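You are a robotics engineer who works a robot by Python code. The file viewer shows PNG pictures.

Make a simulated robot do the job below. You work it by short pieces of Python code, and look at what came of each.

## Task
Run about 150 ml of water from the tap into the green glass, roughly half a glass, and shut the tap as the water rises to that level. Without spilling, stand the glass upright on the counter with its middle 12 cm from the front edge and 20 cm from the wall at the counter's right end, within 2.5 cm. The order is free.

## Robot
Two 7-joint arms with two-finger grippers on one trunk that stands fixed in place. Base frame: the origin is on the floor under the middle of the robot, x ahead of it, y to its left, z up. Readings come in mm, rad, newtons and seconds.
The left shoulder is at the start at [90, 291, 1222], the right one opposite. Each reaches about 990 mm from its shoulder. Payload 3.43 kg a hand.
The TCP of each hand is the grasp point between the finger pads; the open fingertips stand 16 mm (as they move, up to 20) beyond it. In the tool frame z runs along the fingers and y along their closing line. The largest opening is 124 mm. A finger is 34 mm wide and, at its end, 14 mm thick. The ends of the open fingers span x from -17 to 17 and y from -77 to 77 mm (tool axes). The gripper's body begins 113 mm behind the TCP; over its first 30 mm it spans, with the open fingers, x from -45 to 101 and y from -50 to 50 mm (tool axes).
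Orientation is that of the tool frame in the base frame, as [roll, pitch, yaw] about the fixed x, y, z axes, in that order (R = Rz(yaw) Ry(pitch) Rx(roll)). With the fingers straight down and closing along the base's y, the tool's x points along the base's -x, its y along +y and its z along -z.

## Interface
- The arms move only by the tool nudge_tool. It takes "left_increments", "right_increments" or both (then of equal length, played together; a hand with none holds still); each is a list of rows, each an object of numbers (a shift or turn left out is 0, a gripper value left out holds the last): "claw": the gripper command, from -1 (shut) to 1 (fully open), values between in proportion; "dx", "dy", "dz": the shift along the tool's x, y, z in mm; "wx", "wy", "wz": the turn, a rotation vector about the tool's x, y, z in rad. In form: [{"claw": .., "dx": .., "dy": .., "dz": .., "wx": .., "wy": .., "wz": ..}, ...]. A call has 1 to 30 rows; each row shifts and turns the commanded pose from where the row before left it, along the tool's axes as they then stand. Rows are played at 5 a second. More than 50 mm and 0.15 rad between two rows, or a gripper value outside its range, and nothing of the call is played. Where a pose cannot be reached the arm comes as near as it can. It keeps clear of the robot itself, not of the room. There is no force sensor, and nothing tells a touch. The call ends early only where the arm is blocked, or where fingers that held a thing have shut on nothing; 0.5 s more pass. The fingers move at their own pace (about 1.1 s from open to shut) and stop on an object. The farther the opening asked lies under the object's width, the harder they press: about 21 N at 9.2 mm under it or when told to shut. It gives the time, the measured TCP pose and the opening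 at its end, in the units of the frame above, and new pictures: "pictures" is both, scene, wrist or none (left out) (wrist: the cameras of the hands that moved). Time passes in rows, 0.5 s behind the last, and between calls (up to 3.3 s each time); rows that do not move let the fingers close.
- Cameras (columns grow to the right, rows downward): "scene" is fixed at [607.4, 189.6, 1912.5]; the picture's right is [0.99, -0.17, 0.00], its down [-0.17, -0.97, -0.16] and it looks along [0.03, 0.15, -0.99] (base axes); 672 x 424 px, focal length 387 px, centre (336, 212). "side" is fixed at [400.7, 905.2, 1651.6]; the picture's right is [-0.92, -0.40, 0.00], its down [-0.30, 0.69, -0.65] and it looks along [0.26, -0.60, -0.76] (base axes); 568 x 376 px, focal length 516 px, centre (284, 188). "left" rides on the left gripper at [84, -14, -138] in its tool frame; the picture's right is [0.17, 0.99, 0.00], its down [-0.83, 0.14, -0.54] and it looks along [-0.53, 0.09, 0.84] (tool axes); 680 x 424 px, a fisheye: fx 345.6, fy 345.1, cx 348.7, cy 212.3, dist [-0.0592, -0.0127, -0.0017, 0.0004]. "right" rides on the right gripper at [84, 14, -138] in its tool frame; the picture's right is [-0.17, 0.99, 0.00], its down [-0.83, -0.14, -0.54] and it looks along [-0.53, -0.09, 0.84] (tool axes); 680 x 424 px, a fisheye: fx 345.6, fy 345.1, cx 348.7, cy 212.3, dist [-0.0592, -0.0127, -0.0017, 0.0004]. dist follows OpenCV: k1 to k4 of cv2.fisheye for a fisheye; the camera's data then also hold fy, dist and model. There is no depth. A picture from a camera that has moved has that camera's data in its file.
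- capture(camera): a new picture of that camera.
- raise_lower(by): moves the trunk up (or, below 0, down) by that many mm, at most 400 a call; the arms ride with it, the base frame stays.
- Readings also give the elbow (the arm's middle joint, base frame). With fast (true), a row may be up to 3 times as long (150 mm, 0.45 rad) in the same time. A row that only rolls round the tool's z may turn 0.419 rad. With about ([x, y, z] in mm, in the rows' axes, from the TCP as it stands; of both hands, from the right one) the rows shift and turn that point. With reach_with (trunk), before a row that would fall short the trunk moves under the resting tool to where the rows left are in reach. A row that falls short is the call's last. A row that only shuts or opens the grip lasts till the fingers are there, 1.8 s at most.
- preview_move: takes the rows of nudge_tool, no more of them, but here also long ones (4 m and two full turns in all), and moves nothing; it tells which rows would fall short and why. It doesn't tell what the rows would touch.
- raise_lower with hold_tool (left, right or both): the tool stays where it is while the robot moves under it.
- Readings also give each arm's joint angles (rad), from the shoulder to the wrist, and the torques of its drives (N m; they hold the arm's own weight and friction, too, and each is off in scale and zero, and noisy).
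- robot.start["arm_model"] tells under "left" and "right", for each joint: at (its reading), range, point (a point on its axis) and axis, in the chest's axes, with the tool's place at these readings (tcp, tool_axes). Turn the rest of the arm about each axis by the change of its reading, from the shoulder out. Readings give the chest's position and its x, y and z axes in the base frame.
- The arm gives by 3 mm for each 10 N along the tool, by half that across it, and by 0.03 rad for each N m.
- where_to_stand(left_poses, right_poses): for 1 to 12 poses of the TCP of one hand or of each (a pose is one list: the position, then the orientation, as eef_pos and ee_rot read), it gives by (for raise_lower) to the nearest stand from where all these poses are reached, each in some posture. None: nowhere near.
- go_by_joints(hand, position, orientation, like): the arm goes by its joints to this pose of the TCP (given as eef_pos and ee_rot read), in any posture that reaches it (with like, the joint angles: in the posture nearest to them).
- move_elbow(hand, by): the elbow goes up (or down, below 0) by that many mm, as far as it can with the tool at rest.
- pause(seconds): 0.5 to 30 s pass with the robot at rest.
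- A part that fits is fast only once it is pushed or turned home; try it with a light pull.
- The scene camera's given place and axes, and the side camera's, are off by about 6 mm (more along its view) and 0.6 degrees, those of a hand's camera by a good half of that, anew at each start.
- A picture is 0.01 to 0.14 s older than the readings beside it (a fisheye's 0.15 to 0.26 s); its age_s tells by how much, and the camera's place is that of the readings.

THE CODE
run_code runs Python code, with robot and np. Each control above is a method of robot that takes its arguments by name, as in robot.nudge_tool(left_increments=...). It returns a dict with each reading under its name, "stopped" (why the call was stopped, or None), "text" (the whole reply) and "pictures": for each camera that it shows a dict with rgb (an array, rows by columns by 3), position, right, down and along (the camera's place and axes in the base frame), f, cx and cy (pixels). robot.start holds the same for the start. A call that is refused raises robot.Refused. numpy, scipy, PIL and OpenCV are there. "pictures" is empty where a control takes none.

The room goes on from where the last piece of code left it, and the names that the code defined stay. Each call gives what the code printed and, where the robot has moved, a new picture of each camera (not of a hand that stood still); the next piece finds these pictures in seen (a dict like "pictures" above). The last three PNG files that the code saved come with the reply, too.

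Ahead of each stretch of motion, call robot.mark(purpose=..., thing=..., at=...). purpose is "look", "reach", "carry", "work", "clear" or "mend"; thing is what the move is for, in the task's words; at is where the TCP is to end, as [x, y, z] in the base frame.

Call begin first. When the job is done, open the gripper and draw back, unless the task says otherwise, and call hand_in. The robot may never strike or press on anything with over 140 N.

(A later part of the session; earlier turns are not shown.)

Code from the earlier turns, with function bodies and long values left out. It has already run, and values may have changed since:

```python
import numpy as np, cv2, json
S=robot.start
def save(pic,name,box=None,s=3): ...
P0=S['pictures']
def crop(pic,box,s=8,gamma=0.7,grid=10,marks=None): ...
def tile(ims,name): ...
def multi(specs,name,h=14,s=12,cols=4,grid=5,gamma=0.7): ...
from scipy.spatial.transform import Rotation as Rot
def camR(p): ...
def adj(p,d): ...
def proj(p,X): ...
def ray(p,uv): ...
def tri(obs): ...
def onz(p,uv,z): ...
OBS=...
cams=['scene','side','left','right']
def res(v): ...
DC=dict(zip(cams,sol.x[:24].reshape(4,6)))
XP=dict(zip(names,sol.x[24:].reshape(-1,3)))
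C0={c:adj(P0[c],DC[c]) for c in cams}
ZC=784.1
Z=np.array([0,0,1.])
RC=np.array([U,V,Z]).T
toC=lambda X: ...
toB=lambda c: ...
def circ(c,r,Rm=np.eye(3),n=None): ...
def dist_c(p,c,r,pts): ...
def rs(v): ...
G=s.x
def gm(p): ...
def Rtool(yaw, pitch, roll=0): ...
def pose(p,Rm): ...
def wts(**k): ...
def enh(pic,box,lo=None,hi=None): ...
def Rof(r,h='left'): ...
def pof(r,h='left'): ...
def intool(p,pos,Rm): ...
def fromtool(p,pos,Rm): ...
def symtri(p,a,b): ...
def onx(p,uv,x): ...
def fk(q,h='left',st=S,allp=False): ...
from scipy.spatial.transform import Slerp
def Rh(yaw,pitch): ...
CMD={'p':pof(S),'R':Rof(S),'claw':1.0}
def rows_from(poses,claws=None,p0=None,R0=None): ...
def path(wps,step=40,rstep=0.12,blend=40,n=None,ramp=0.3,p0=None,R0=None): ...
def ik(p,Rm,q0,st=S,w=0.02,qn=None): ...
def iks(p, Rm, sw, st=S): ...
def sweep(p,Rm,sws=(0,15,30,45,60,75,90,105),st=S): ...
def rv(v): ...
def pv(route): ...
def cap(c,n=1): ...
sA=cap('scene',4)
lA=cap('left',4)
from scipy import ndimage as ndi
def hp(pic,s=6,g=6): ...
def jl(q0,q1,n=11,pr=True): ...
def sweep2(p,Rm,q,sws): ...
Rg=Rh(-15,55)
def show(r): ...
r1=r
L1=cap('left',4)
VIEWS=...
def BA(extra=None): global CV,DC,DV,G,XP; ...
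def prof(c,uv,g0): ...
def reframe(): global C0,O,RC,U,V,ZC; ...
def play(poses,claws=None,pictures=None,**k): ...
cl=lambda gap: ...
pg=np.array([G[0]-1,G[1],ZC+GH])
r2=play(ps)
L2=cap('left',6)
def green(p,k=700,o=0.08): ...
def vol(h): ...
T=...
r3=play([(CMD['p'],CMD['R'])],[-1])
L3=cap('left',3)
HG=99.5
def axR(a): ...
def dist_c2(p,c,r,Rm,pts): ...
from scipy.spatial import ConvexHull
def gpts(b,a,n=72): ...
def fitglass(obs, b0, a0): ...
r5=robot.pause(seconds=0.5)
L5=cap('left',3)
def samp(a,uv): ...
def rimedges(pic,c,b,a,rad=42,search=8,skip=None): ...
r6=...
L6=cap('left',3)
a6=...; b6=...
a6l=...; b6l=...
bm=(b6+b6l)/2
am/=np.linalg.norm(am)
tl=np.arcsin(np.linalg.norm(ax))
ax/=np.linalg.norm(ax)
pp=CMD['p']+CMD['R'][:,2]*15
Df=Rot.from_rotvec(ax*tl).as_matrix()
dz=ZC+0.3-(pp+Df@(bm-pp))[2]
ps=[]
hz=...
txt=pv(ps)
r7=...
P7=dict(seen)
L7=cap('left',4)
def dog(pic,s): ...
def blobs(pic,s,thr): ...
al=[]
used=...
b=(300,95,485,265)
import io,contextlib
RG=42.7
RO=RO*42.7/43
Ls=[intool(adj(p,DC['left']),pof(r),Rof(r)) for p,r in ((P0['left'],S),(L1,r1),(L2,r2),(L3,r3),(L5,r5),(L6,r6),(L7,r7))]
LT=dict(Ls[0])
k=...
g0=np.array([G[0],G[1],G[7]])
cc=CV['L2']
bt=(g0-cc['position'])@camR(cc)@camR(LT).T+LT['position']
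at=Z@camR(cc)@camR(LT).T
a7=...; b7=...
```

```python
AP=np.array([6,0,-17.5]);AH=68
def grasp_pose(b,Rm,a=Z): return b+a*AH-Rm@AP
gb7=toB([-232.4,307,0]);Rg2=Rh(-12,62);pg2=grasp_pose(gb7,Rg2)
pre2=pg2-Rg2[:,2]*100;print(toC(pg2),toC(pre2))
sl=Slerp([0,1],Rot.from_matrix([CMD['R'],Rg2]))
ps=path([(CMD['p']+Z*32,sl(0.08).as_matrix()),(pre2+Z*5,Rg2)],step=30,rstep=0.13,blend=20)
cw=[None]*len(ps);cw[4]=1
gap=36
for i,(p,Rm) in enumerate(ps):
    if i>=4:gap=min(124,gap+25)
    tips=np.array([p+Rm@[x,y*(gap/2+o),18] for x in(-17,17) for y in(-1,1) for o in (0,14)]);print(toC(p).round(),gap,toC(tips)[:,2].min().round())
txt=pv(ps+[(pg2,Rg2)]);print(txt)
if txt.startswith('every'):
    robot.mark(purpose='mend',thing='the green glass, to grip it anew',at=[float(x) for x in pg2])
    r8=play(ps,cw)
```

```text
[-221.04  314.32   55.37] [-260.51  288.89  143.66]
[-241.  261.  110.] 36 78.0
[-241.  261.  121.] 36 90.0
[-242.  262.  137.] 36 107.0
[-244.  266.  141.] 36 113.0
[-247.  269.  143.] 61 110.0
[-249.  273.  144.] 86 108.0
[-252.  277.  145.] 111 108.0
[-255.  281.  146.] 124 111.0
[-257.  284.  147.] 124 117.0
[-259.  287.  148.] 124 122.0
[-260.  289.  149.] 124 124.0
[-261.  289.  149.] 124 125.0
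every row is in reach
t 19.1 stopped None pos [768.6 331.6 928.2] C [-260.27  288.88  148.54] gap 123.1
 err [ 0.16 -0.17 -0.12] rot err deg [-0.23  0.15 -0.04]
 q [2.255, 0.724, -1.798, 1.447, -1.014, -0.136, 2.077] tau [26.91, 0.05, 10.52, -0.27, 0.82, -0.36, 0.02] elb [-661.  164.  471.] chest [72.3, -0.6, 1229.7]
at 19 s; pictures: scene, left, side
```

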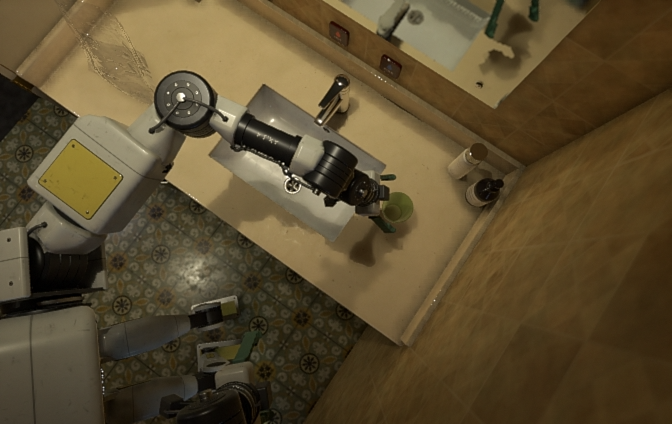

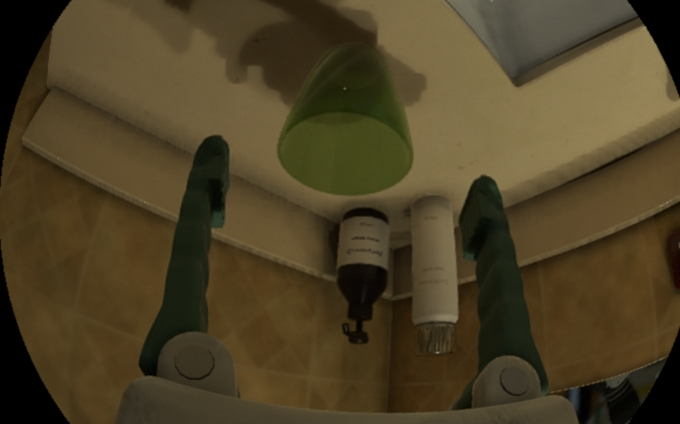

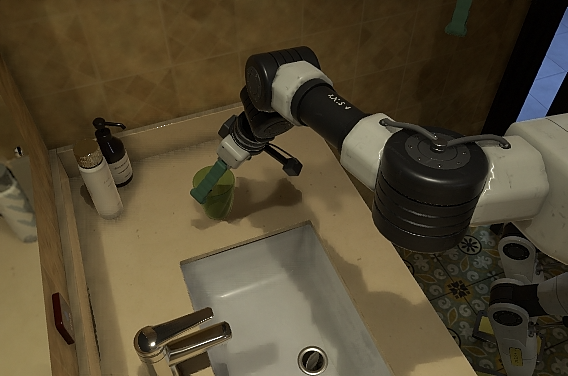

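```python
def autofit(pic,c,b,a,search=(10,4),name=None,rimin=True,minc=25):
    A=np.asarray(pic['rgb'],np.float32);A=ndi.gaussian_filter(A,(0.8,0.8,0));g=(A[...,1]-A[...,2])/(A.sum(2)+1)*700
    fing=ndi.binary_dilation((A[...,1]>A[...,0]*1.08)&(A[...,2]>A[...,1]*0.5),iterations=3).astype(float)
    for sr in search:
        q=proj(c,gpts(b,a));h=ConvexHull(q);poly=q[h.vertices];poly=np.r_[poly,poly[:1]];sl_=np.r_[0,np.cumsum(np.linalg.norm(np.diff(poly,axis=0),axis=1))]
        ss=np.linspace(0,sl_[-1],90,endpoint=False);pp=np.c_[np.interp(ss,sl_,poly[:,0]),np.interp(ss,sl_,poly[:,1])];cen=pp.mean(0);sp=[];rp=[]
        def edge(p0,n,sg):
            s=np.arange(-sr,sr+.01,0.25);v=samp(g,p0+s[:,None]*n);d=sg*np.gradient(v);k=d.argmax();e=p0+n*s[k]
            ct=sg*(samp(g,(e+2*n)[None])-samp(g,(e-2*n)[None]))[0]
            return e if 0<k<len(s)-1 and ct>minc and samp(fing,e[None])[0]<0.1 else None
        for i in range(90):
            t=pp[(i+1)%90]-pp[i-1];n=np.array([t[1],-t[0]]);n/=np.linalg.norm(n);n*=np.sign(n@(pp[i]-cen));e=edge(pp[i],n,-1)
            if e is not None:sp.append(e)
        if rimin:
            qr=proj(c,circ(b+a*HG,RG-2.0,axR(a),60));qo_=proj(c,circ(b+a*HG,RG,axR(a),60));E=h.equations
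            for i in range(60):
                if (E[:,:2]@qr[i]+E[:,2]).max()>-10:continue
                t=qr[(i+1)%60]-qr[i-1];n=np.array([t[1],-t[0]]);n/=np.linalg.norm(n);n*=np.sign(n@(qr[i]-qr.mean(0)));e=edge(qr[i],n,1)
                if e is not None:rp.append(e+qo_[i]-qr[i])
        with contextlib.redirect_stdout(io.StringIO()) as f: b,a=fitglass([(c,rp,sp)],b,a)
    print(len(rp),len(sp),f.getvalue().strip())
    bt=(b-c['position'])@camR(c)@camR(LT).T+LT['position'];at=a@camR(c)@camR(LT).T
    print('   in tool: h68',bt+at*68,'axis',at,'pitch %.1f'%np.degrees(np.arctan2(-at[2],-at[0])))
    if name:
        q=proj(c,gpts(b,a));bx=tuple(int(x) for x in np.r_[q.min(0)-25,q.max(0)+25]);crop(pic,bx,max(2,int(900/(bx[3]-bx[1]))),gamma=0.55,marks=sp+rp).save(name)
    return b,a
L8=cap('left',3);c8=adj(L8,DC['left'])
b8,a8=autofit(L8,c8,gb7,Z,name='a.png')
mid=b8+a8*60;mid[2]=ZC
if np.linalg.norm(mid-gb7)<5:
    gb8=(mid+gb7)/2;pg2=grasp_pose(gb8,Rg2)
    r9=play(path([(pg2,Rg2)],step=25))
    L9=cap('left',3);c9=adj(L9,DC['left']);b9,a9=autofit(L9,c9,gb8,Z,name='b.png')
```

```text
15 79 base [-229.72  310.72   -3.45] rim [-230.12  308.53   96.03] axis [-0.   -0.02  1.  ] tilt 1.3 lowest -4.0 rms 1.23
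   in tool: h68 [ 6.35 -0.71 90.53] axis [-0.46 -0.01 -0.89] pitch 62.9
t 20.9 stopped None pos [817.  323.2 833.5] C [-220.    317.02   53.84] gap 123.1
 err [ 0.93  1.19 -1.53] rot err deg [-0.17  0.15  0.06]
 q [2.093, 0.565, -1.857, 1.134, -0.827, -0.089, 1.953] tau [28.6, 2.31, 9.32, 0.1, 1.05, -0.42, 0.1] elb [-598.  150.  419.] chest [72.8, 0.2, 1231.8]
18 71 base [-232.34  307.13    0.08] rim [-232.53  306.7    99.58] axis [-0. -0.  1.] tilt 0.3 lowest -0.0 rms 0.86
   in tool: h68 [  7.12  -1.26 -18.68] axis [-0.47 -0.   -0.89] pitch 62.3
at 21 s; pictures: scene, left, side, a.png, b.png
```

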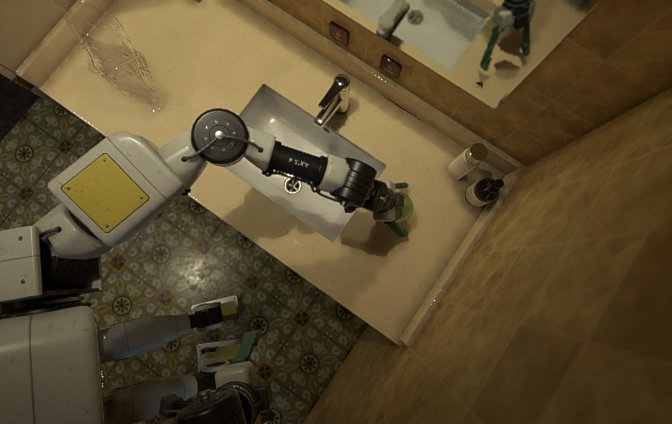

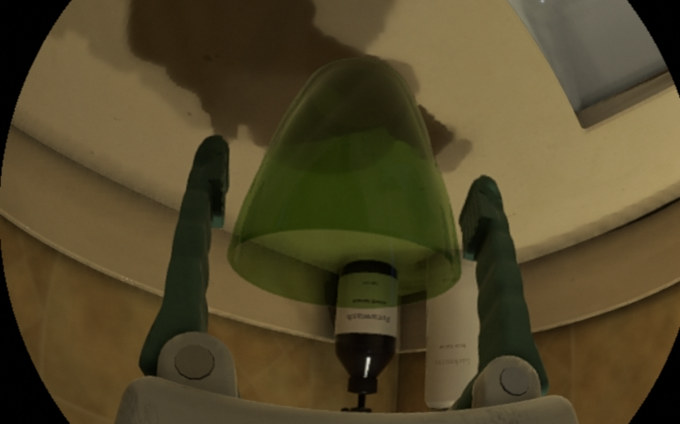

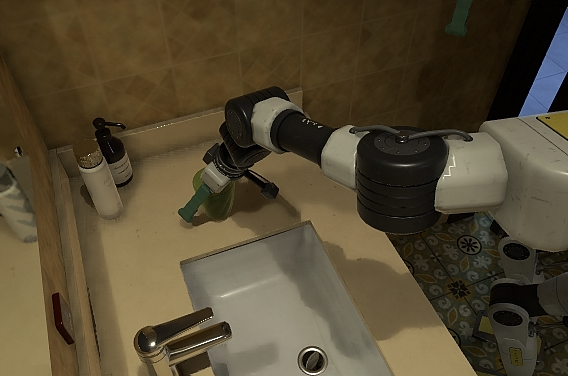

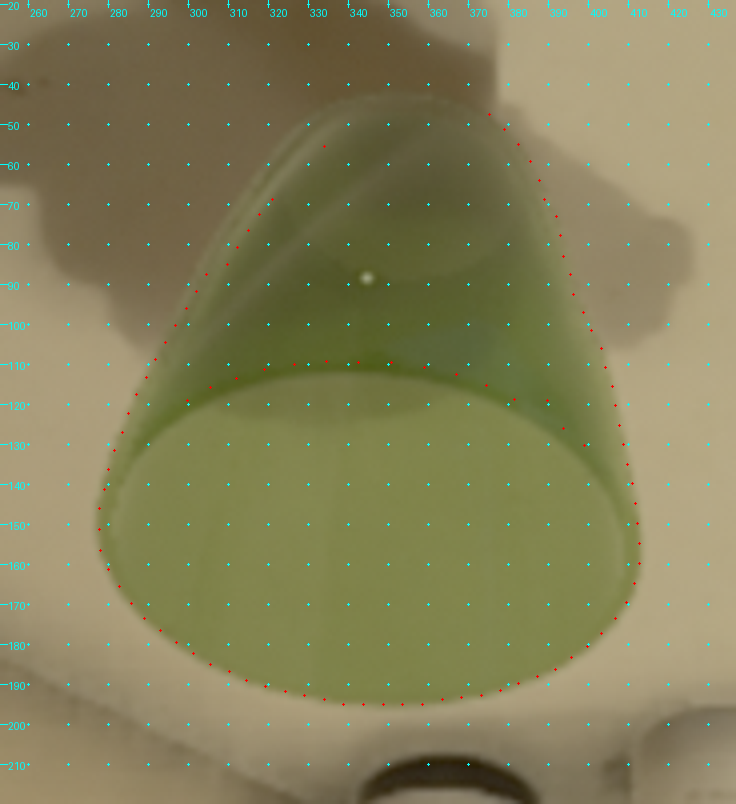

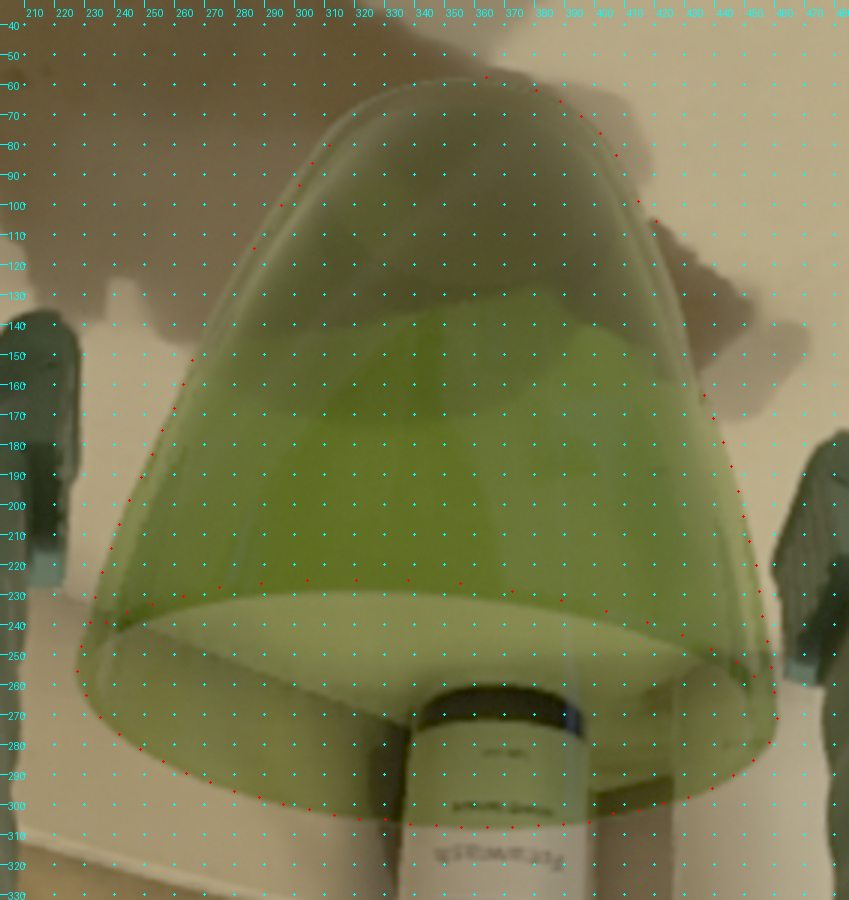

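```python
r10=play([(CMD['p'],CMD['R'])],[cl(74)])
L10=cap('left',3);c10=adj(L10,DC['left']);b10,a10=autofit(L10,c10,b9,a9,name='a.png')
p0=CMD['p'].copy()
r11=play([(p0+Z*h,CMD['R']) for h in (2,6,8)])
L11=cap('left',3);c11=adj(L11,DC['left']);b11,a11=autofit(L11,c11,b10+Z*8,a10,name='b.png')
```

```text
t 22.0 stopped None pos [817.  322.9 833.4] C [-219.79  316.81   53.74] gap 80.9
 err [ 0.93  0.89 -1.63] rot err deg [-0.23  0.15  0.06]
 q [2.093, 0.565, -1.857, 1.136, -0.829, -0.091, 1.953] tau [28.89, 2.03, 9.23, -0.22, 0.82, -0.55, 0.11] elb [-598.  149.  421.] chest [73.0, 0.1, 1231.8]
17 63 base [-232.8   307.18    0.75] rim [-234.25  308.74  100.23] axis [-0.01  0.02  1.  ] tilt 1.2 lowest 0.2 rms 1.05
   in tool: h68 [  7.11   0.91 -19.44] axis [-0.47  0.02 -0.88] pitch 62.2
t 23.0 stopped None pos [816.2 323.4 841.6] C [-220.71  316.6    61.94] gap 80.9
 err [ 0.13  1.39 -1.43] rot err deg [-0.23  0.15  0.06]
 q [2.105, 0.572, -1.85, 1.148, -0.843, -0.093, 1.957] tau [30.58, 2.49, 10.24, -0.16, 1.09, -0.37, 0.05] elb [-603.  151.  423.] chest [73.2, 0.2, 1231.7]
16 58 base [-232.82  307.83    8.55] rim [-234.25  309.48  108.03] axis [-0.01  0.02  1.  ] tilt 1.3 lowest 8.0 rms 1.00
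   in tool: h68 [  7.09   1.04 -19.41] axis [-0.47  0.02 -0.88] pitch 62.2
at 23 s; pictures: scene, left, side, a.png, b.png
```

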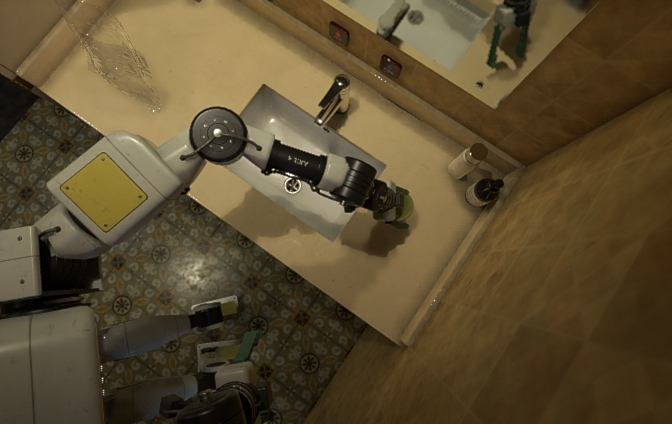

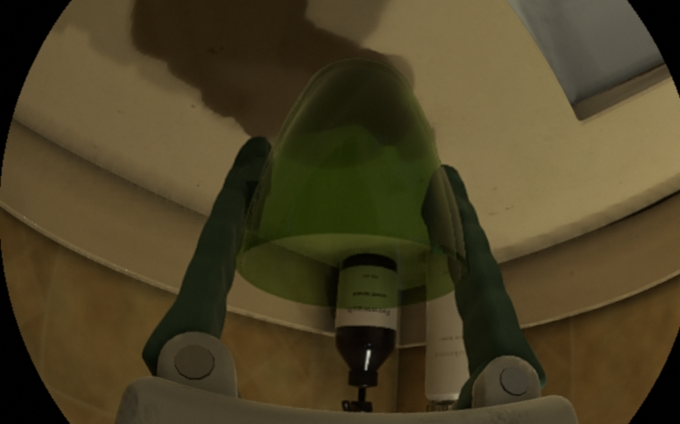

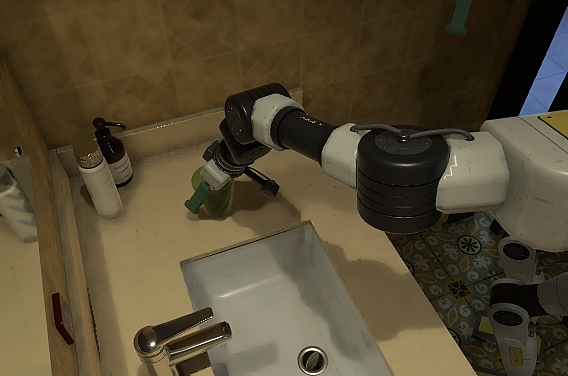

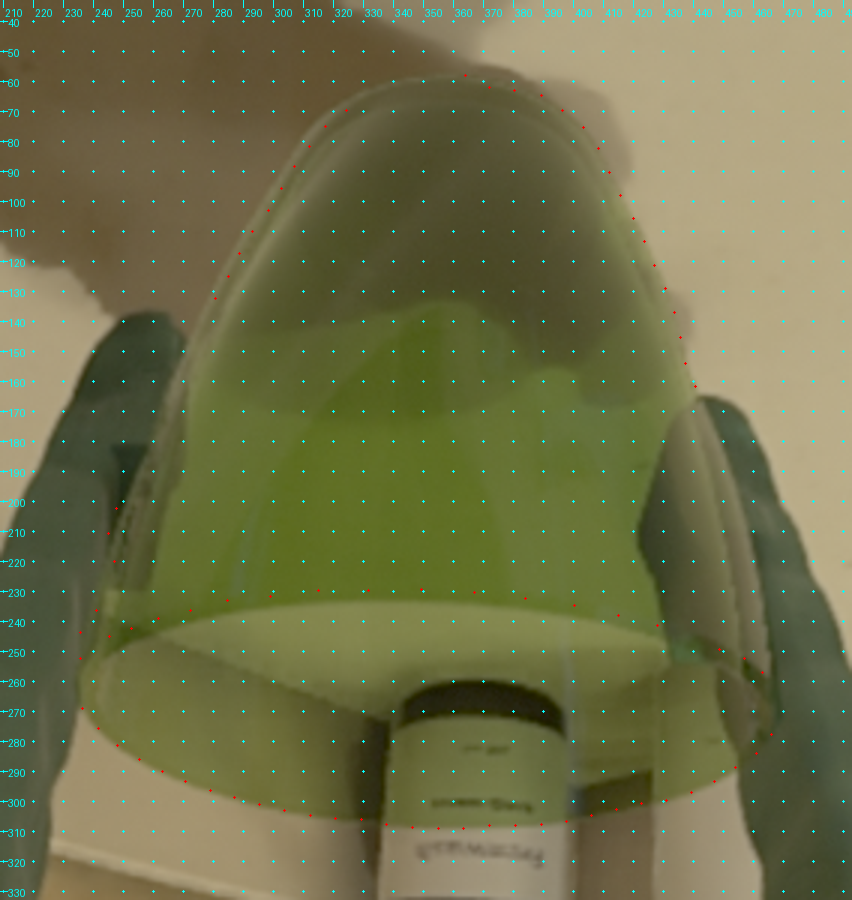

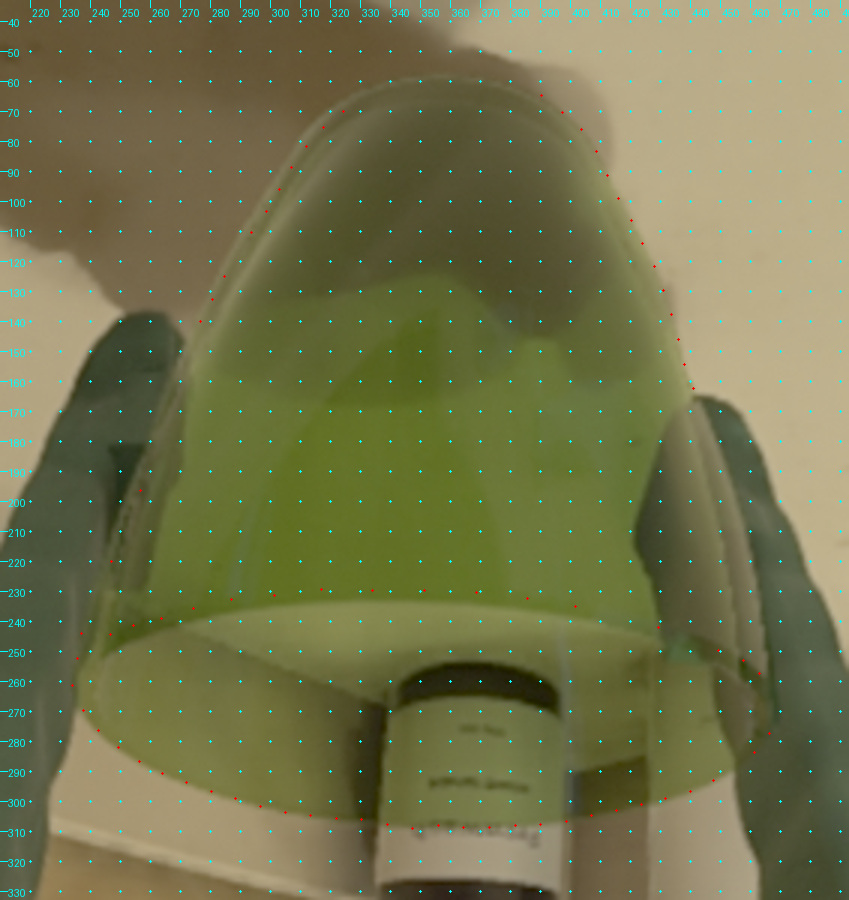

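```python
BT=(b11-CMD['p'])@CMD['R'];print('base in tool (cmd)',BT)
def at_base(c,Rm): return (toB(c)-Rm@BT,Rm)
robot.mark(purpose='carry',thing='the green glass, to stand under the tap',at=[float(x) for x in at_base([-548,362,-142],Rh(42,62))[0]])
wpA=[at_base([-238,307,20],Rh(-11,62)),at_base([-290,302,22],Rh(-2,62))]
wpB=[at_base([-400,295,22],Rh(16,62)),at_base([-445,300,-45],Rh(26,62))]
wpC=[at_base([-490,325,-95],Rh(36,62)),at_base([-548,358,-122],Rh(43,62)),at_base([-548,362,-145],Rh(43,60))]
txt=pv(wpA+wpB+wpC);print(txt)
assert txt.startswith('every')
r12=play(path(wpA,step=20,rstep=0.07,blend=12))
def chk(name=None):
    Lx=cap('left',3);c=adj(Lx,DC['left'])
    M=camR(c)@camR(c11).T
    b,a=autofit(Lx,c,c['position']+M@(b11-c11['position']),M@a11,name=name)
    sh=np.linalg.norm(M.T@(b+a*68-c['position'])-(b11+a11*68-c11['position']));rt=np.degrees(np.arccos(np.clip((M.T@a)@a11,-1,1)))
    print('   shift in hand %.1f mm, %.1f deg'%(sh,rt));return Lx,c,b,a,sh,rt
L12,c12,b12,a12,sh,rt=chk()
if sh<1 and rt<1.5 and r12['stopped'] is None:
    r13=play(path(wpB,step=22,rstep=0.07,blend=22))
    L13,c13,b13,a13,sh,rt=chk('a.png')
```

```text
base in tool (cmd) [39.06  0.58 41.32]
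every row is in reach
t 24.3 stopped None pos [771.4 359.9 854.4] C [-278.22  310.94   74.74] gap 80.4
 err [-0.4  -0.86 -2.08] rot err deg [-0.39 -0.25  0.08]
 q [2.129, 0.714, -1.827, 1.386, -0.92, -0.25, 2.171] tau [27.83, 1.09, 11.07, -0.07, 0.92, -0.53, 0.02] elb [-653.  162.  436.] chest [72.8, -0.4, 1233.7]
16 56 base [-288.39  301.3    21.36] rim [-290.02  302.21  120.85] axis [-0.02  0.01  1.  ] tilt 1.1 lowest 20.9 rms 0.96
   in tool: h68 [  6.98   1.03 -19.26] axis [-0.47  0.02 -0.88] pitch 62.2
   shift in hand 0.2 mm, 0.0 deg
t 27.2 stopped None pos [660.4 475.1 789.9] C [-438.15  314.48   10.24] gap 80.4
 err [ 1.25 -0.64  0.42] rot err deg [-0.34  0.04 -0.14]
 q [2.023, 0.951, -1.862, 1.649, -0.976, -0.534, 2.648] tau [22.7, 2.85, 10.56, 1.09, 0.45, -0.87, 0.08] elb [-747.  164.  406.] chest [72.9, -0.3, 1234.0]
16 28 base [-443.96  298.86  -45.06] rim [-446.05  299.63   54.41] axis [-0.02  0.01  1.  ] tilt 1.3 lowest -45.6 rms 0.53
   in tool: h68 [  7.31   0.94 -19.77] axis [-0.47  0.03 -0.88] pitch 62.0
   shift in hand 0.4 mm, 0.3 deg
at 27 s; pictures: scene, left, side, a.png
```

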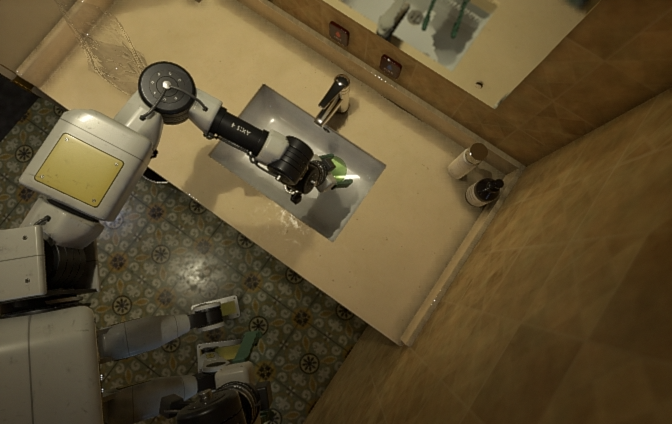

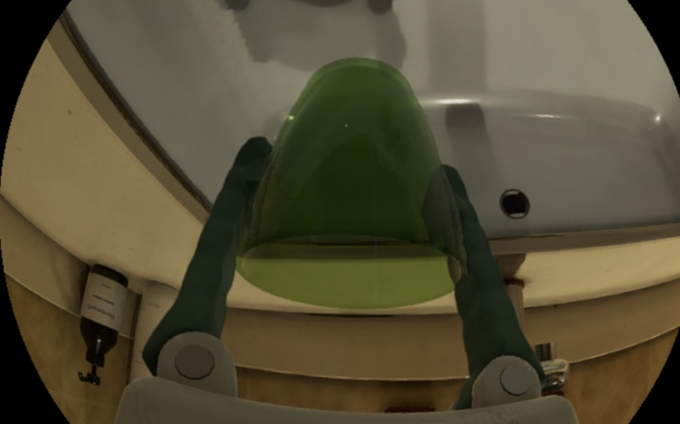

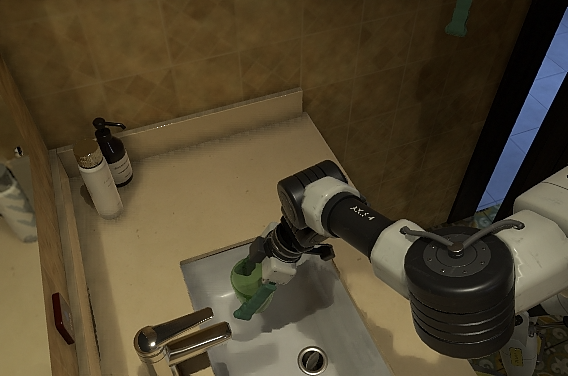

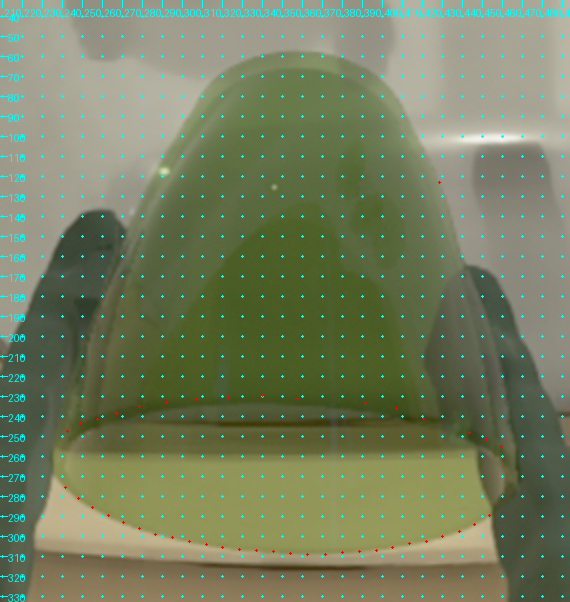

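```python
P13=dict(seen);L13=cap('left',6);R13=cap('right',4)
mk=proj(c13,toB([[-548,v,z] for v in (375,385,395,405) for z in (60,70,80,96)]))
print(mk.round().reshape(4,4,2))
tile([crop(L13,(500,320,590,410),11,gamma=0.55,grid=5,marks=mk)],'a.png')
b=(200,0,680,250);crop(enh(L13,b,40,140),b,3.5,gamma=1,grid=20).save('b.png')
b=(200,270,330,376);b2=(270,120,380,245);tile([crop(enh(P13['side'],b,30,150),b,7,gamma=1),crop(enh(P13['scene'],b2,40,200),b2,6,gamma=1)],'c.png')
```

```text
[[[544. 323.]
  [544. 339.]
  [545. 355.]
  [545. 381.]]

 [[538. 326.]
  [539. 341.]
  [539. 357.]
  [539. 381.]]

 [[533. 329.]
  [534. 344.]
  [534. 359.]
  [534. 382.]]

 [[529. 332.]
  [529. 346.]
  [529. 360.]
  [529. 383.]]]
at 27 s; pictures: a.png, b.png, c.png
```

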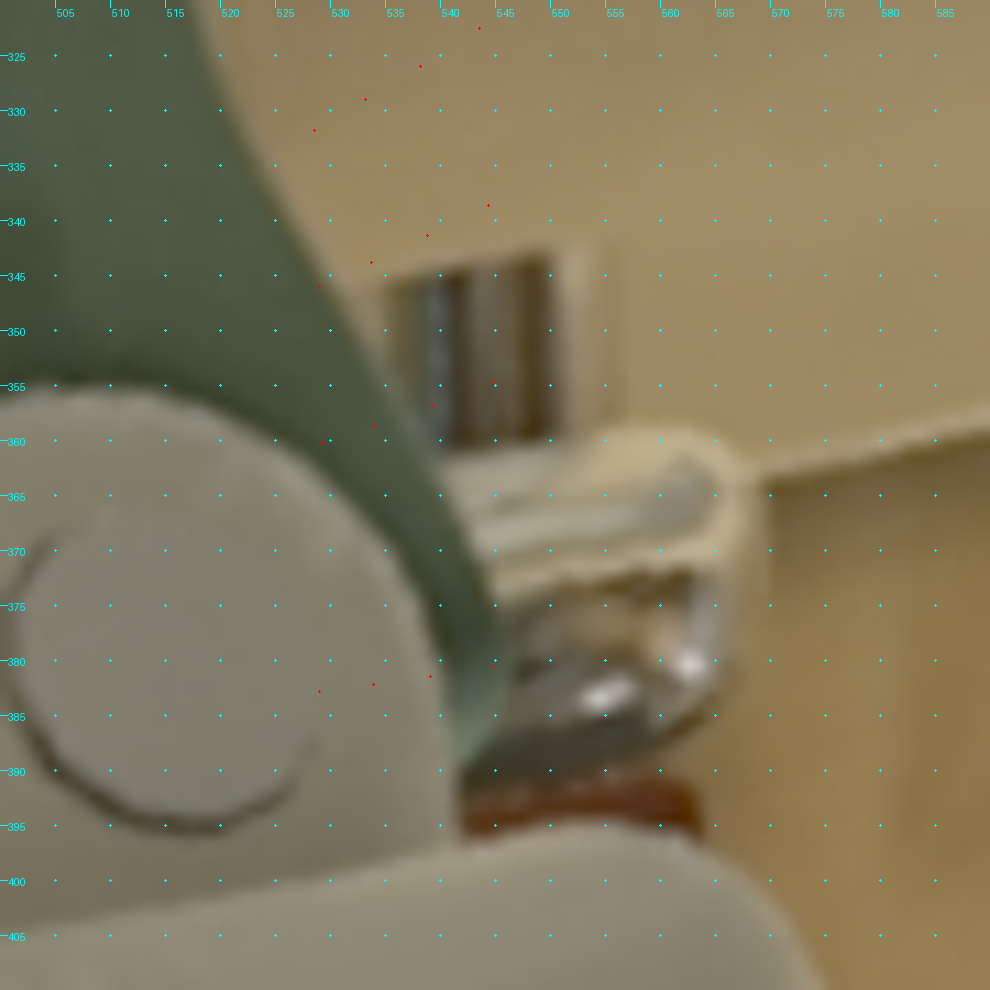

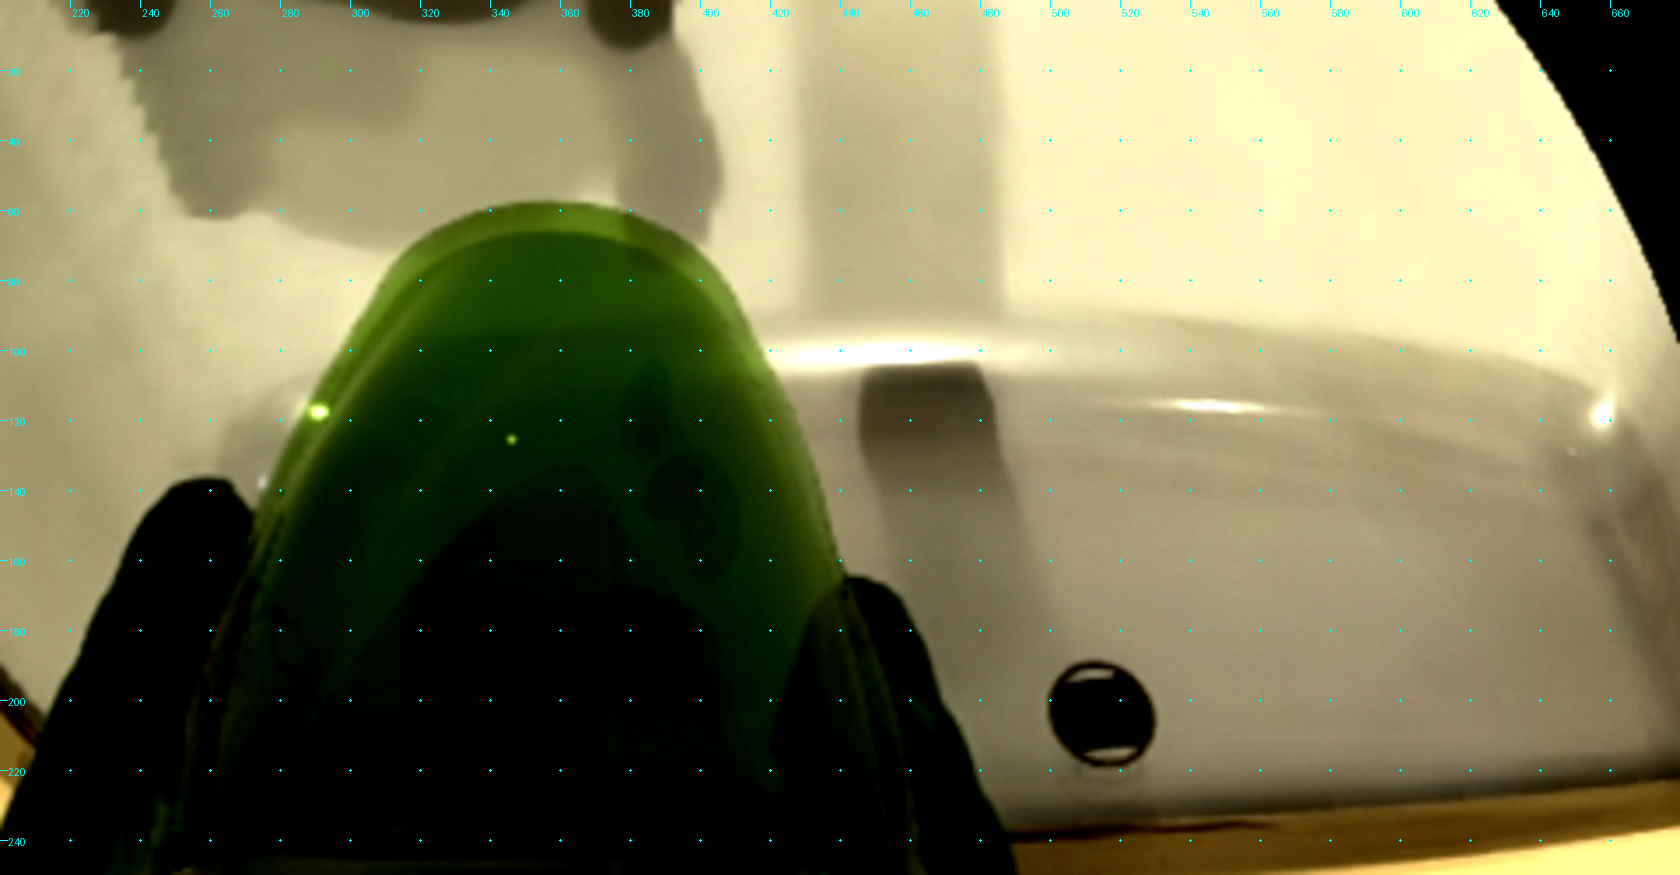

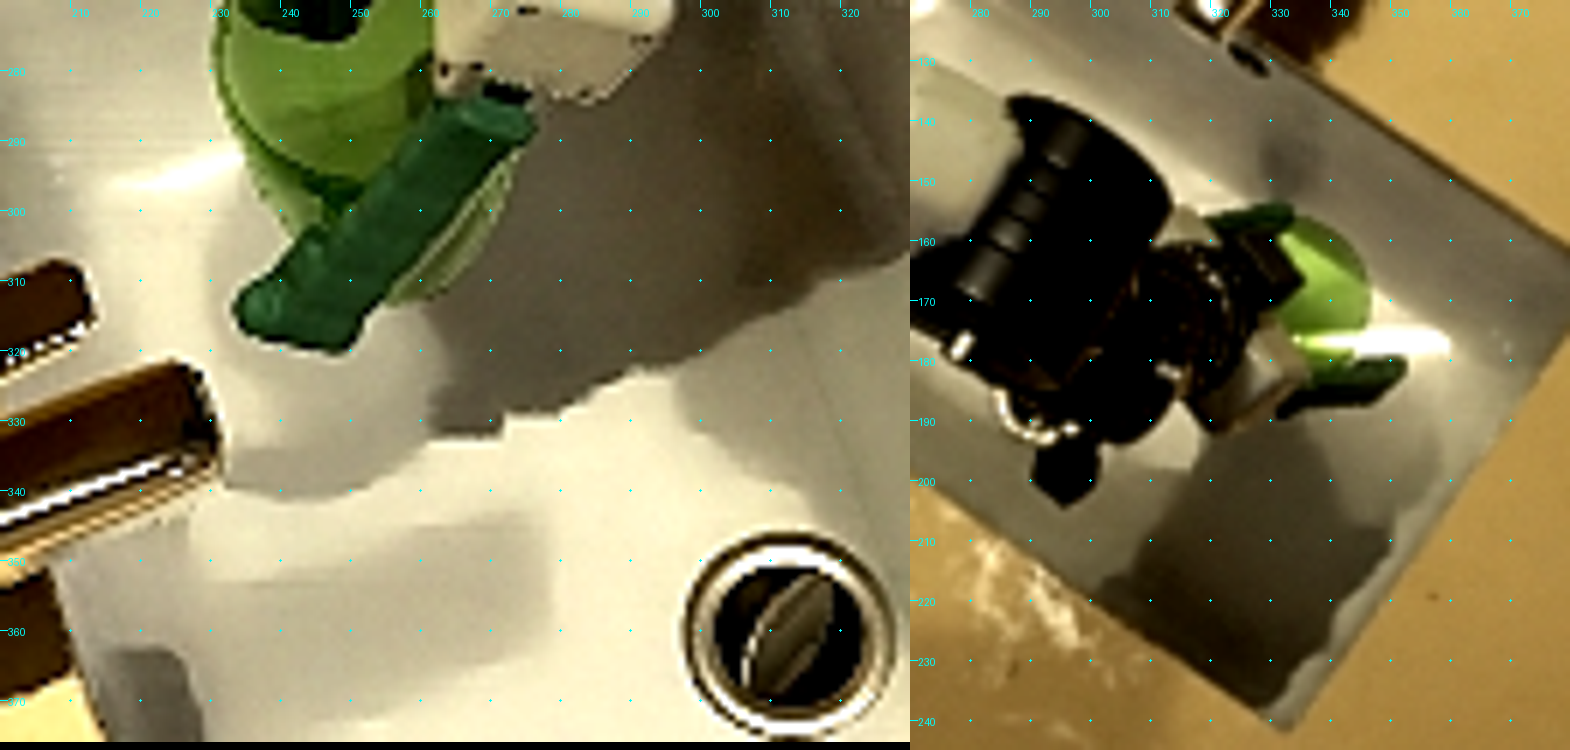

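```python
VIEWS.update(L13=('left',L13));OBS['ovf']['L13']=(514.7,203.8)
with contextlib.redirect_stdout(io.StringIO()): BA()
reframe();c13=CV['L13'];print(G,toC(XP['ovf']),toC(XP['drain']),toC(XP['sBR']))
def rayplane(c,uv,c2,uva,uvb):
    o,d=ray(c,uv);o2,da=ray(c2,uva);db=ray(c2,uvb)[1];n=np.cross(da,db);X=o+d*((o2-o)@n)/(d@n);return toC(X),proj(c2,X)
for uv in [(427.5,5),(427.5,30),(428.5,55),(429,80)]:print('R',*rayplane(c13,uv,C0['side'],(230,353),(250,351.8)))
for uv in [(483.5,5),(485,20),(486.5,40)]:print('L',*rayplane(c13,uv,C0['side'],(245,372.7),(262,367.5)))
print('sh2',*rayplane(c13,(452,104.5),C0['side'],(227.3,367),(228.8,375)),*rayplane(c13,(446,120),C0['side'],(215,362.5),(222,362.3)))
for z in (-135,-140,-145):print(z,[toC(onz(c13,uv,ZC+z)) for uv in [(500,88),(530,90),(560,94)]],toC(onz(C0['side'],(227,347),ZC+z)))
for k in ('levtip','spouttip_top','cap'):
    X,e=tri([(C0[c],uv) for c,uv in T[k].items()]);print(k,toC(X),e)
o,d=ray(c13,(544.7,344));o=toC(o);d=d@RC;print([o+d*(v-o[1])/d[1] for v in (378,384,390)])
o,d=ray(c13,(569.5,370));o=toC(o);d=d@RC;print([o+d*(v-o[1])/d[1] for v in (374,378,382)])
print([toC(onz(C0['side'],uv,ZC+90)) for uv in [(231.5,333),(228.5,324),(229,339),(200,352)]],[toC(onz(C0['scene'],uv,ZC+90)) for uv in [(314,121),(320.5,126)]])
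```

```text
ang -44.77662121929942
[828.56 189.86  99.81  42.64  24.89   3.71  22.62 779.46] [-553.52  417.5   -45.26] [-558.15  220.94 -152.12] [-327.08  417.2    -0.15]
R [-493.19  305.54 -168.21] [263.24 351.01]
R [-490.9   325.87 -158.61] [253.59 351.58]
R [-489.67  345.01 -147.55] [244.4  352.14]
R [-488.36  364.14 -136.66] [235.01 352.7 ]
L [-535.34  294.67 -148.07] [275.23 363.45]
L [-535.89  307.03 -144.29] [269.6  365.17]
L [-536.58  323.67 -139.29] [261.91 367.53]
sh2 [-507.8   387.34 -129.95] [226.77 364.2 ] [-501.86  399.83 -122.99] [219.56 362.37]
-135 [array([-551.82,  371.49, -135.  ]), array([-581.58,  372.06, -135.  ]), array([-614.63,  373.97, -135.  ])] [-471.46  375.65 -135.  ]
-140 [array([-553.61,  375.63, -140.  ]), array([-584.02,  376.21, -140.  ]), array([-617.79,  378.17, -140.  ])] [-469.19  375.34 -140.  ]
-145 [array([-555.4 ,  379.77, -145.  ]), array([-586.46,  380.37, -145.  ]), array([-620.95,  382.36, -145.  ])] [-466.92  375.04 -145.  ]
levtip [-548.95  397.51  169.3 ] [0.3  0.67 0.66 0.14]
spouttip_top [-549.41  376.94   96.92] [0.52 1.13 0.71 0.57]
cap [-548.95  496.18  152.84] [0.36 2.41 0.59 1.64]
[array([-549.18,  378.  ,   73.73]), array([-551.61,  384.  ,   73.11]), array([-554.04,  390.  ,   72.48])]
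[array([-564.97,  374.  ,   93.21]), array([-566.95,  378.  ,   93.19]), array([-568.94,  382.  ,   93.17])]
[array([-553.7 ,  375.34,   90.  ]), array([-536.85,  375.  ,   90.  ]), array([-562.  ,  382.28,   90.  ]), array([-565.66,  431.55,   90.  ])] [array([-565.02,  379.63,   90.  ]), array([-541.25,  378.04,   90.  ])]
at 27 s; pictures: none, as the robot has not moved
```

```python
Rb=Rh(43.5,59.5)
wpC=[at_base([-495,325,-95],Rh(36,61)),at_base([-550,361,-123],Rb)]
ps=path(wpC,step=20,rstep=0.07,blend=25);txt=pv(ps);print(len(ps),txt)
r14=play(ps)
L14,c14,b14,a14,sh,rt=chk()
b=(220,0,500,200);crop(enh(L14,b,10,130),b,5,gamma=0.9,grid=20).save('a.png')
R14=cap('right',4);S14=cap('side',2)
tile([crop(R14,(540,70,660,200),6,gamma=0.8),crop(S14,(190,290,330,376),6,gamma=0.7)],'b.png')
```

```text
11 every row is in reach
t 29.9 stopped None pos [622.6 594.  711.7] C [-549.03  372.48  -67.76] gap 80.4
 err [-0.82 -0.85 -0.18] rot err deg [-0.27 -0.38  0.18]
 q [1.878, 1.025, -1.925, 1.48, -0.784, -0.583, 2.716] tau [21.06, 5.76, 9.52, 0.55, 0.49, -0.83, 0.02] elb [-782.  158.  375.] chest [73.5, 0.2, 1230.2]
9 19 base [-549.96  360.87 -127.81] rim [-552.22  361.36  -28.34] axis [-0.02  0.    1.  ] tilt 1.3 lowest -128.4 rms 0.91
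   in tool: h68 [  5.63   2.02 -13.24] axis [-0.52  0.03 -0.86] pitch 58.9
   shift in hand 6.4 mm, 3.3 deg
at 30 s; pictures: scene, left, side, a.png, b.png
```

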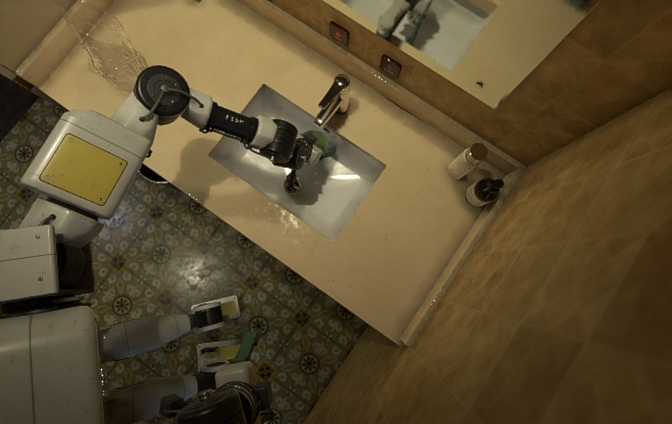

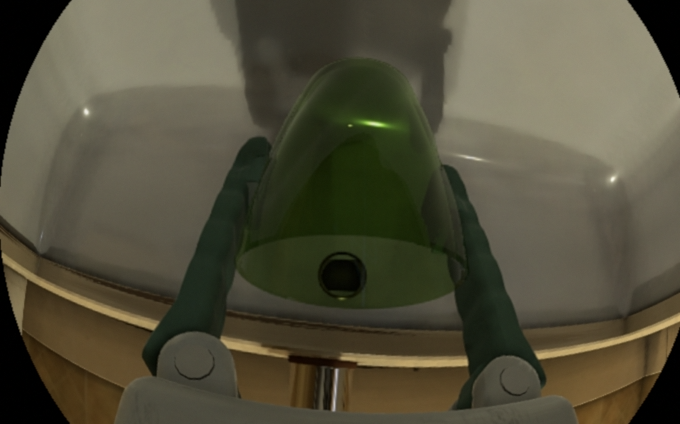

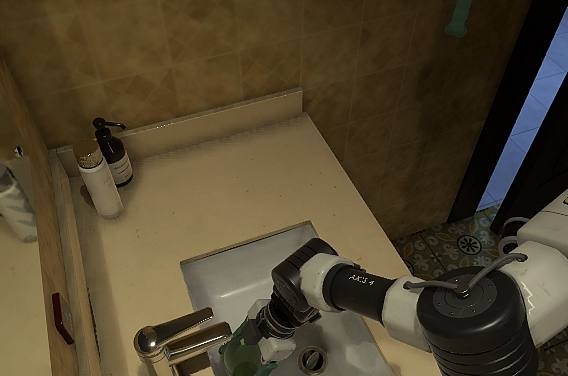

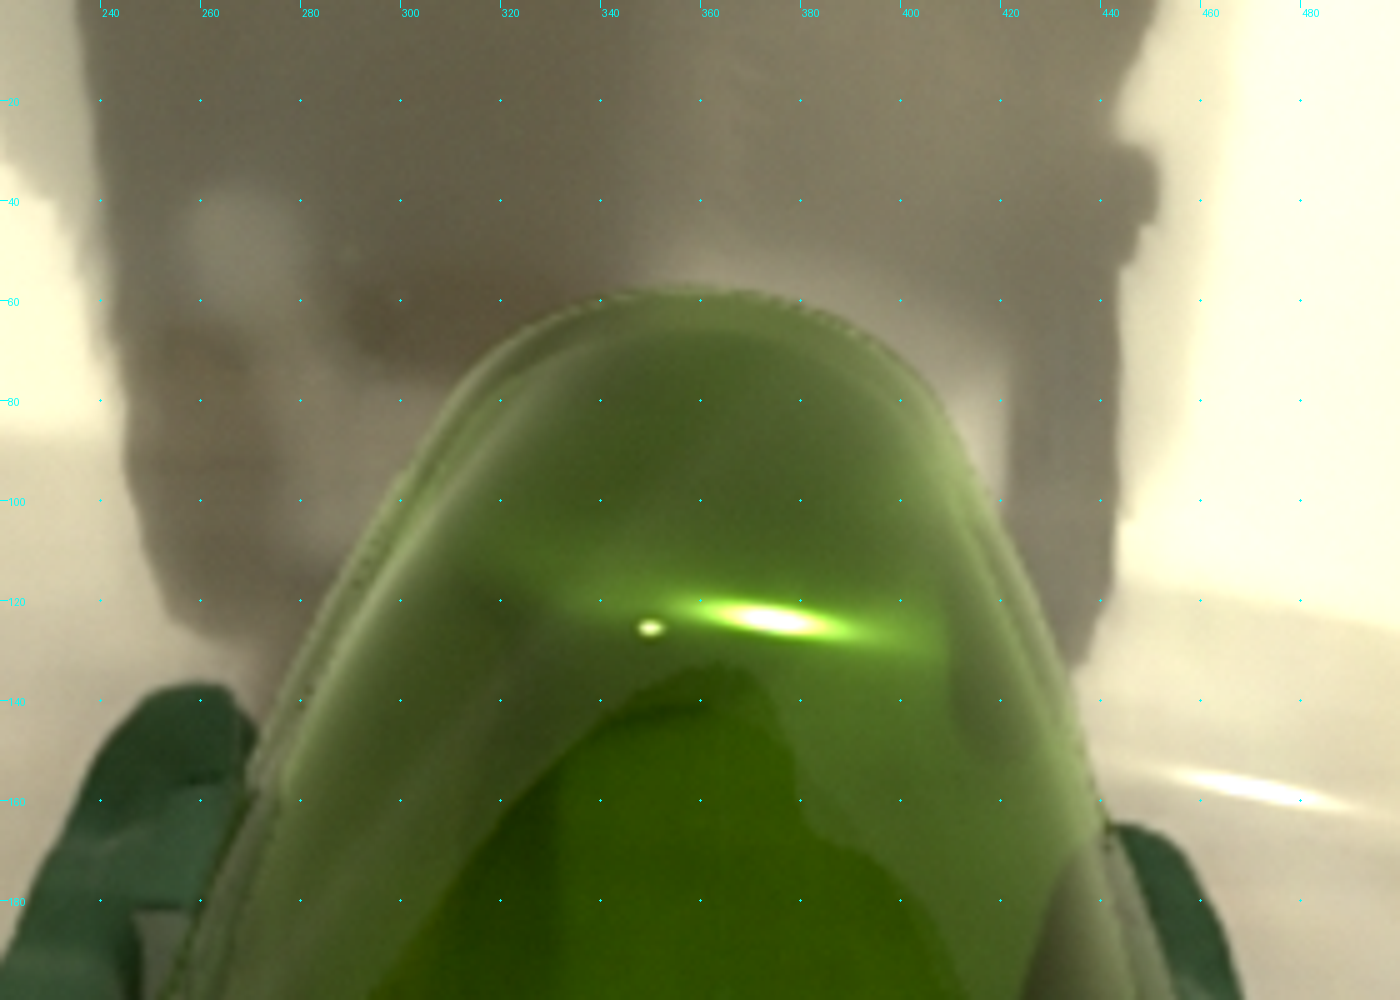

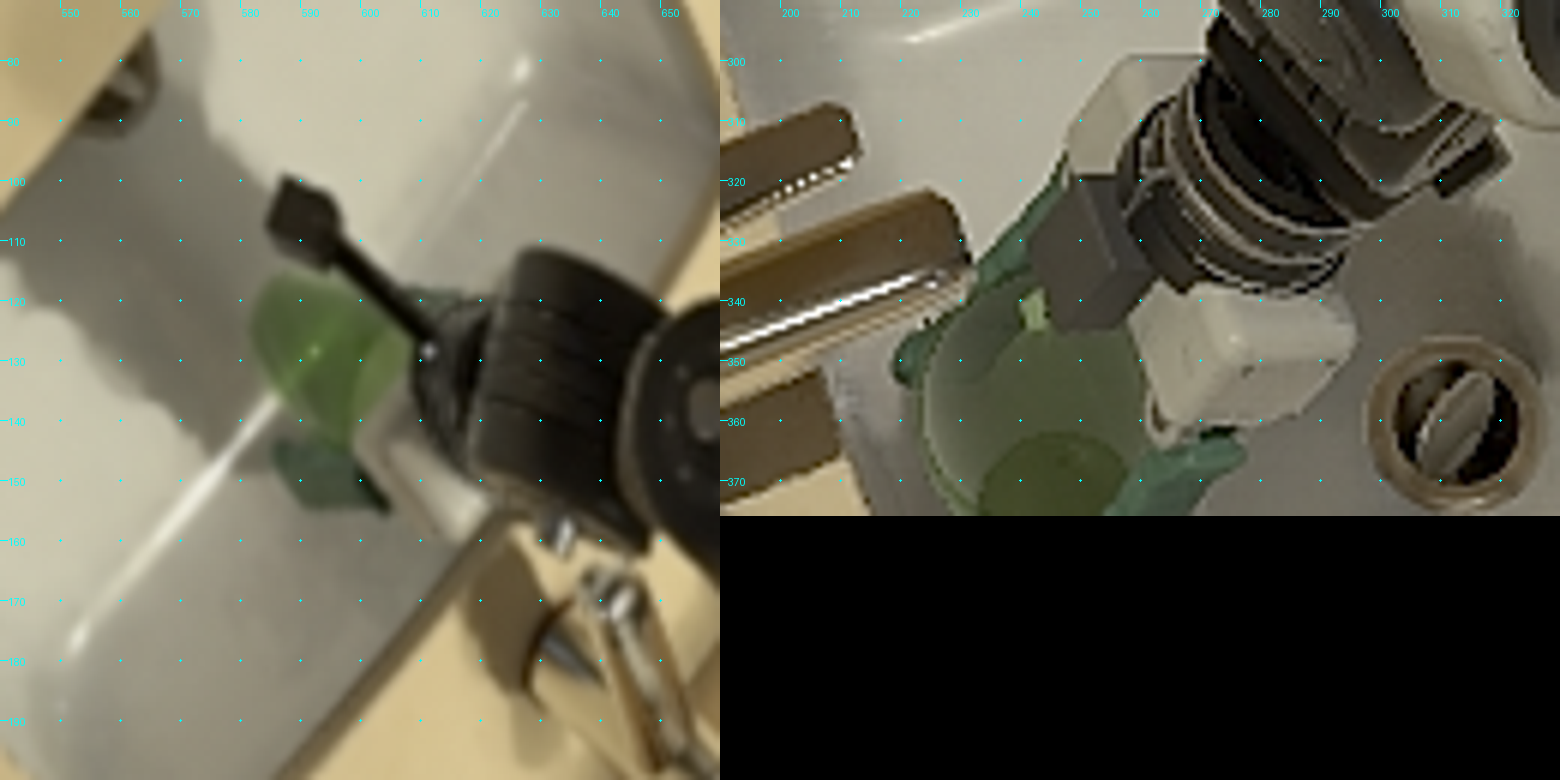

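```python
def chk(name=None,minc=11):
    Lx=cap('left',4);c=adj(Lx,DC['left'])
    M=camR(c)@camR(c11).T
    b,a=autofit(Lx,c,c['position']+M@(b11-c11['position']),M@a11,name=name,minc=minc,search=(4,3))
    sh=np.linalg.norm(M.T@(b+a*68-c['position'])-(b11+a11*68-c11['position']));rt=np.degrees(np.arccos(np.clip((M.T@a)@a11,-1,1)))
    print('   shift in hand %.1f mm, %.1f deg'%(sh,rt),'cam',toC(c['position']));return Lx,c,b,a,sh,rt
L14,c14,b14,a14,sh,rt=chk('a.png')
print('ovf',proj(c14,XP['ovf']))
for z in (-130,-135,-140,-145):print(z,[toC(onz(c14,uv,ZC+z)).round(1) for uv in [(170,86),(225,87.5),(450,116),(490,121.5),(540,135)]])
b=(60,0,660,300);crop(enh(L14,b,50,130),b,2.8,gamma=1,grid=20).save('b.png')
```

```text
10 17 base [-549.82  358.87 -122.53] rim [-551.18  354.22  -23.15] axis [-0.01 -0.05  1.  ] tilt 2.8 lowest -123.8 rms 0.60
   in tool: h68 [  7.67   1.14 -20.54] axis [-0.47  0.02 -0.88] pitch 61.9
   shift in hand 1.3 mm, 0.4 deg cam [-537.92  232.95    9.39]
ovf [343.93 273.21]
-130 [array([-433.5,  368.7, -130. ]), array([-471.6,  369.4, -130. ]), array([-603.9,  369.5, -130. ]), array([-629.6,  366.4, -130. ]), array([-668.9,  366.1, -130. ])]
-135 [array([-429.8,  373.5, -135. ]), array([-469.2,  374.3, -135. ]), array([-606.3,  374.4, -135. ]), array([-632.9,  371.2, -135. ]), array([-673.6,  370.8, -135. ])]
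-140 [array([-426.1,  378.4, -140. ]), array([-466.8,  379.2, -140. ]), array([-608.7,  379.3, -140. ]), array([-636.2,  375.9, -140. ]), array([-678.3,  375.6, -140. ])]
-145 [array([-422.3,  383.3, -145. ]), array([-464.4,  384.1, -145. ]), array([-611.1,  384.2, -145. ]), array([-639.5,  380.7, -145. ]), array([-683. ,  380.4, -145. ])]
at 30 s; pictures: a.png, b.png
```

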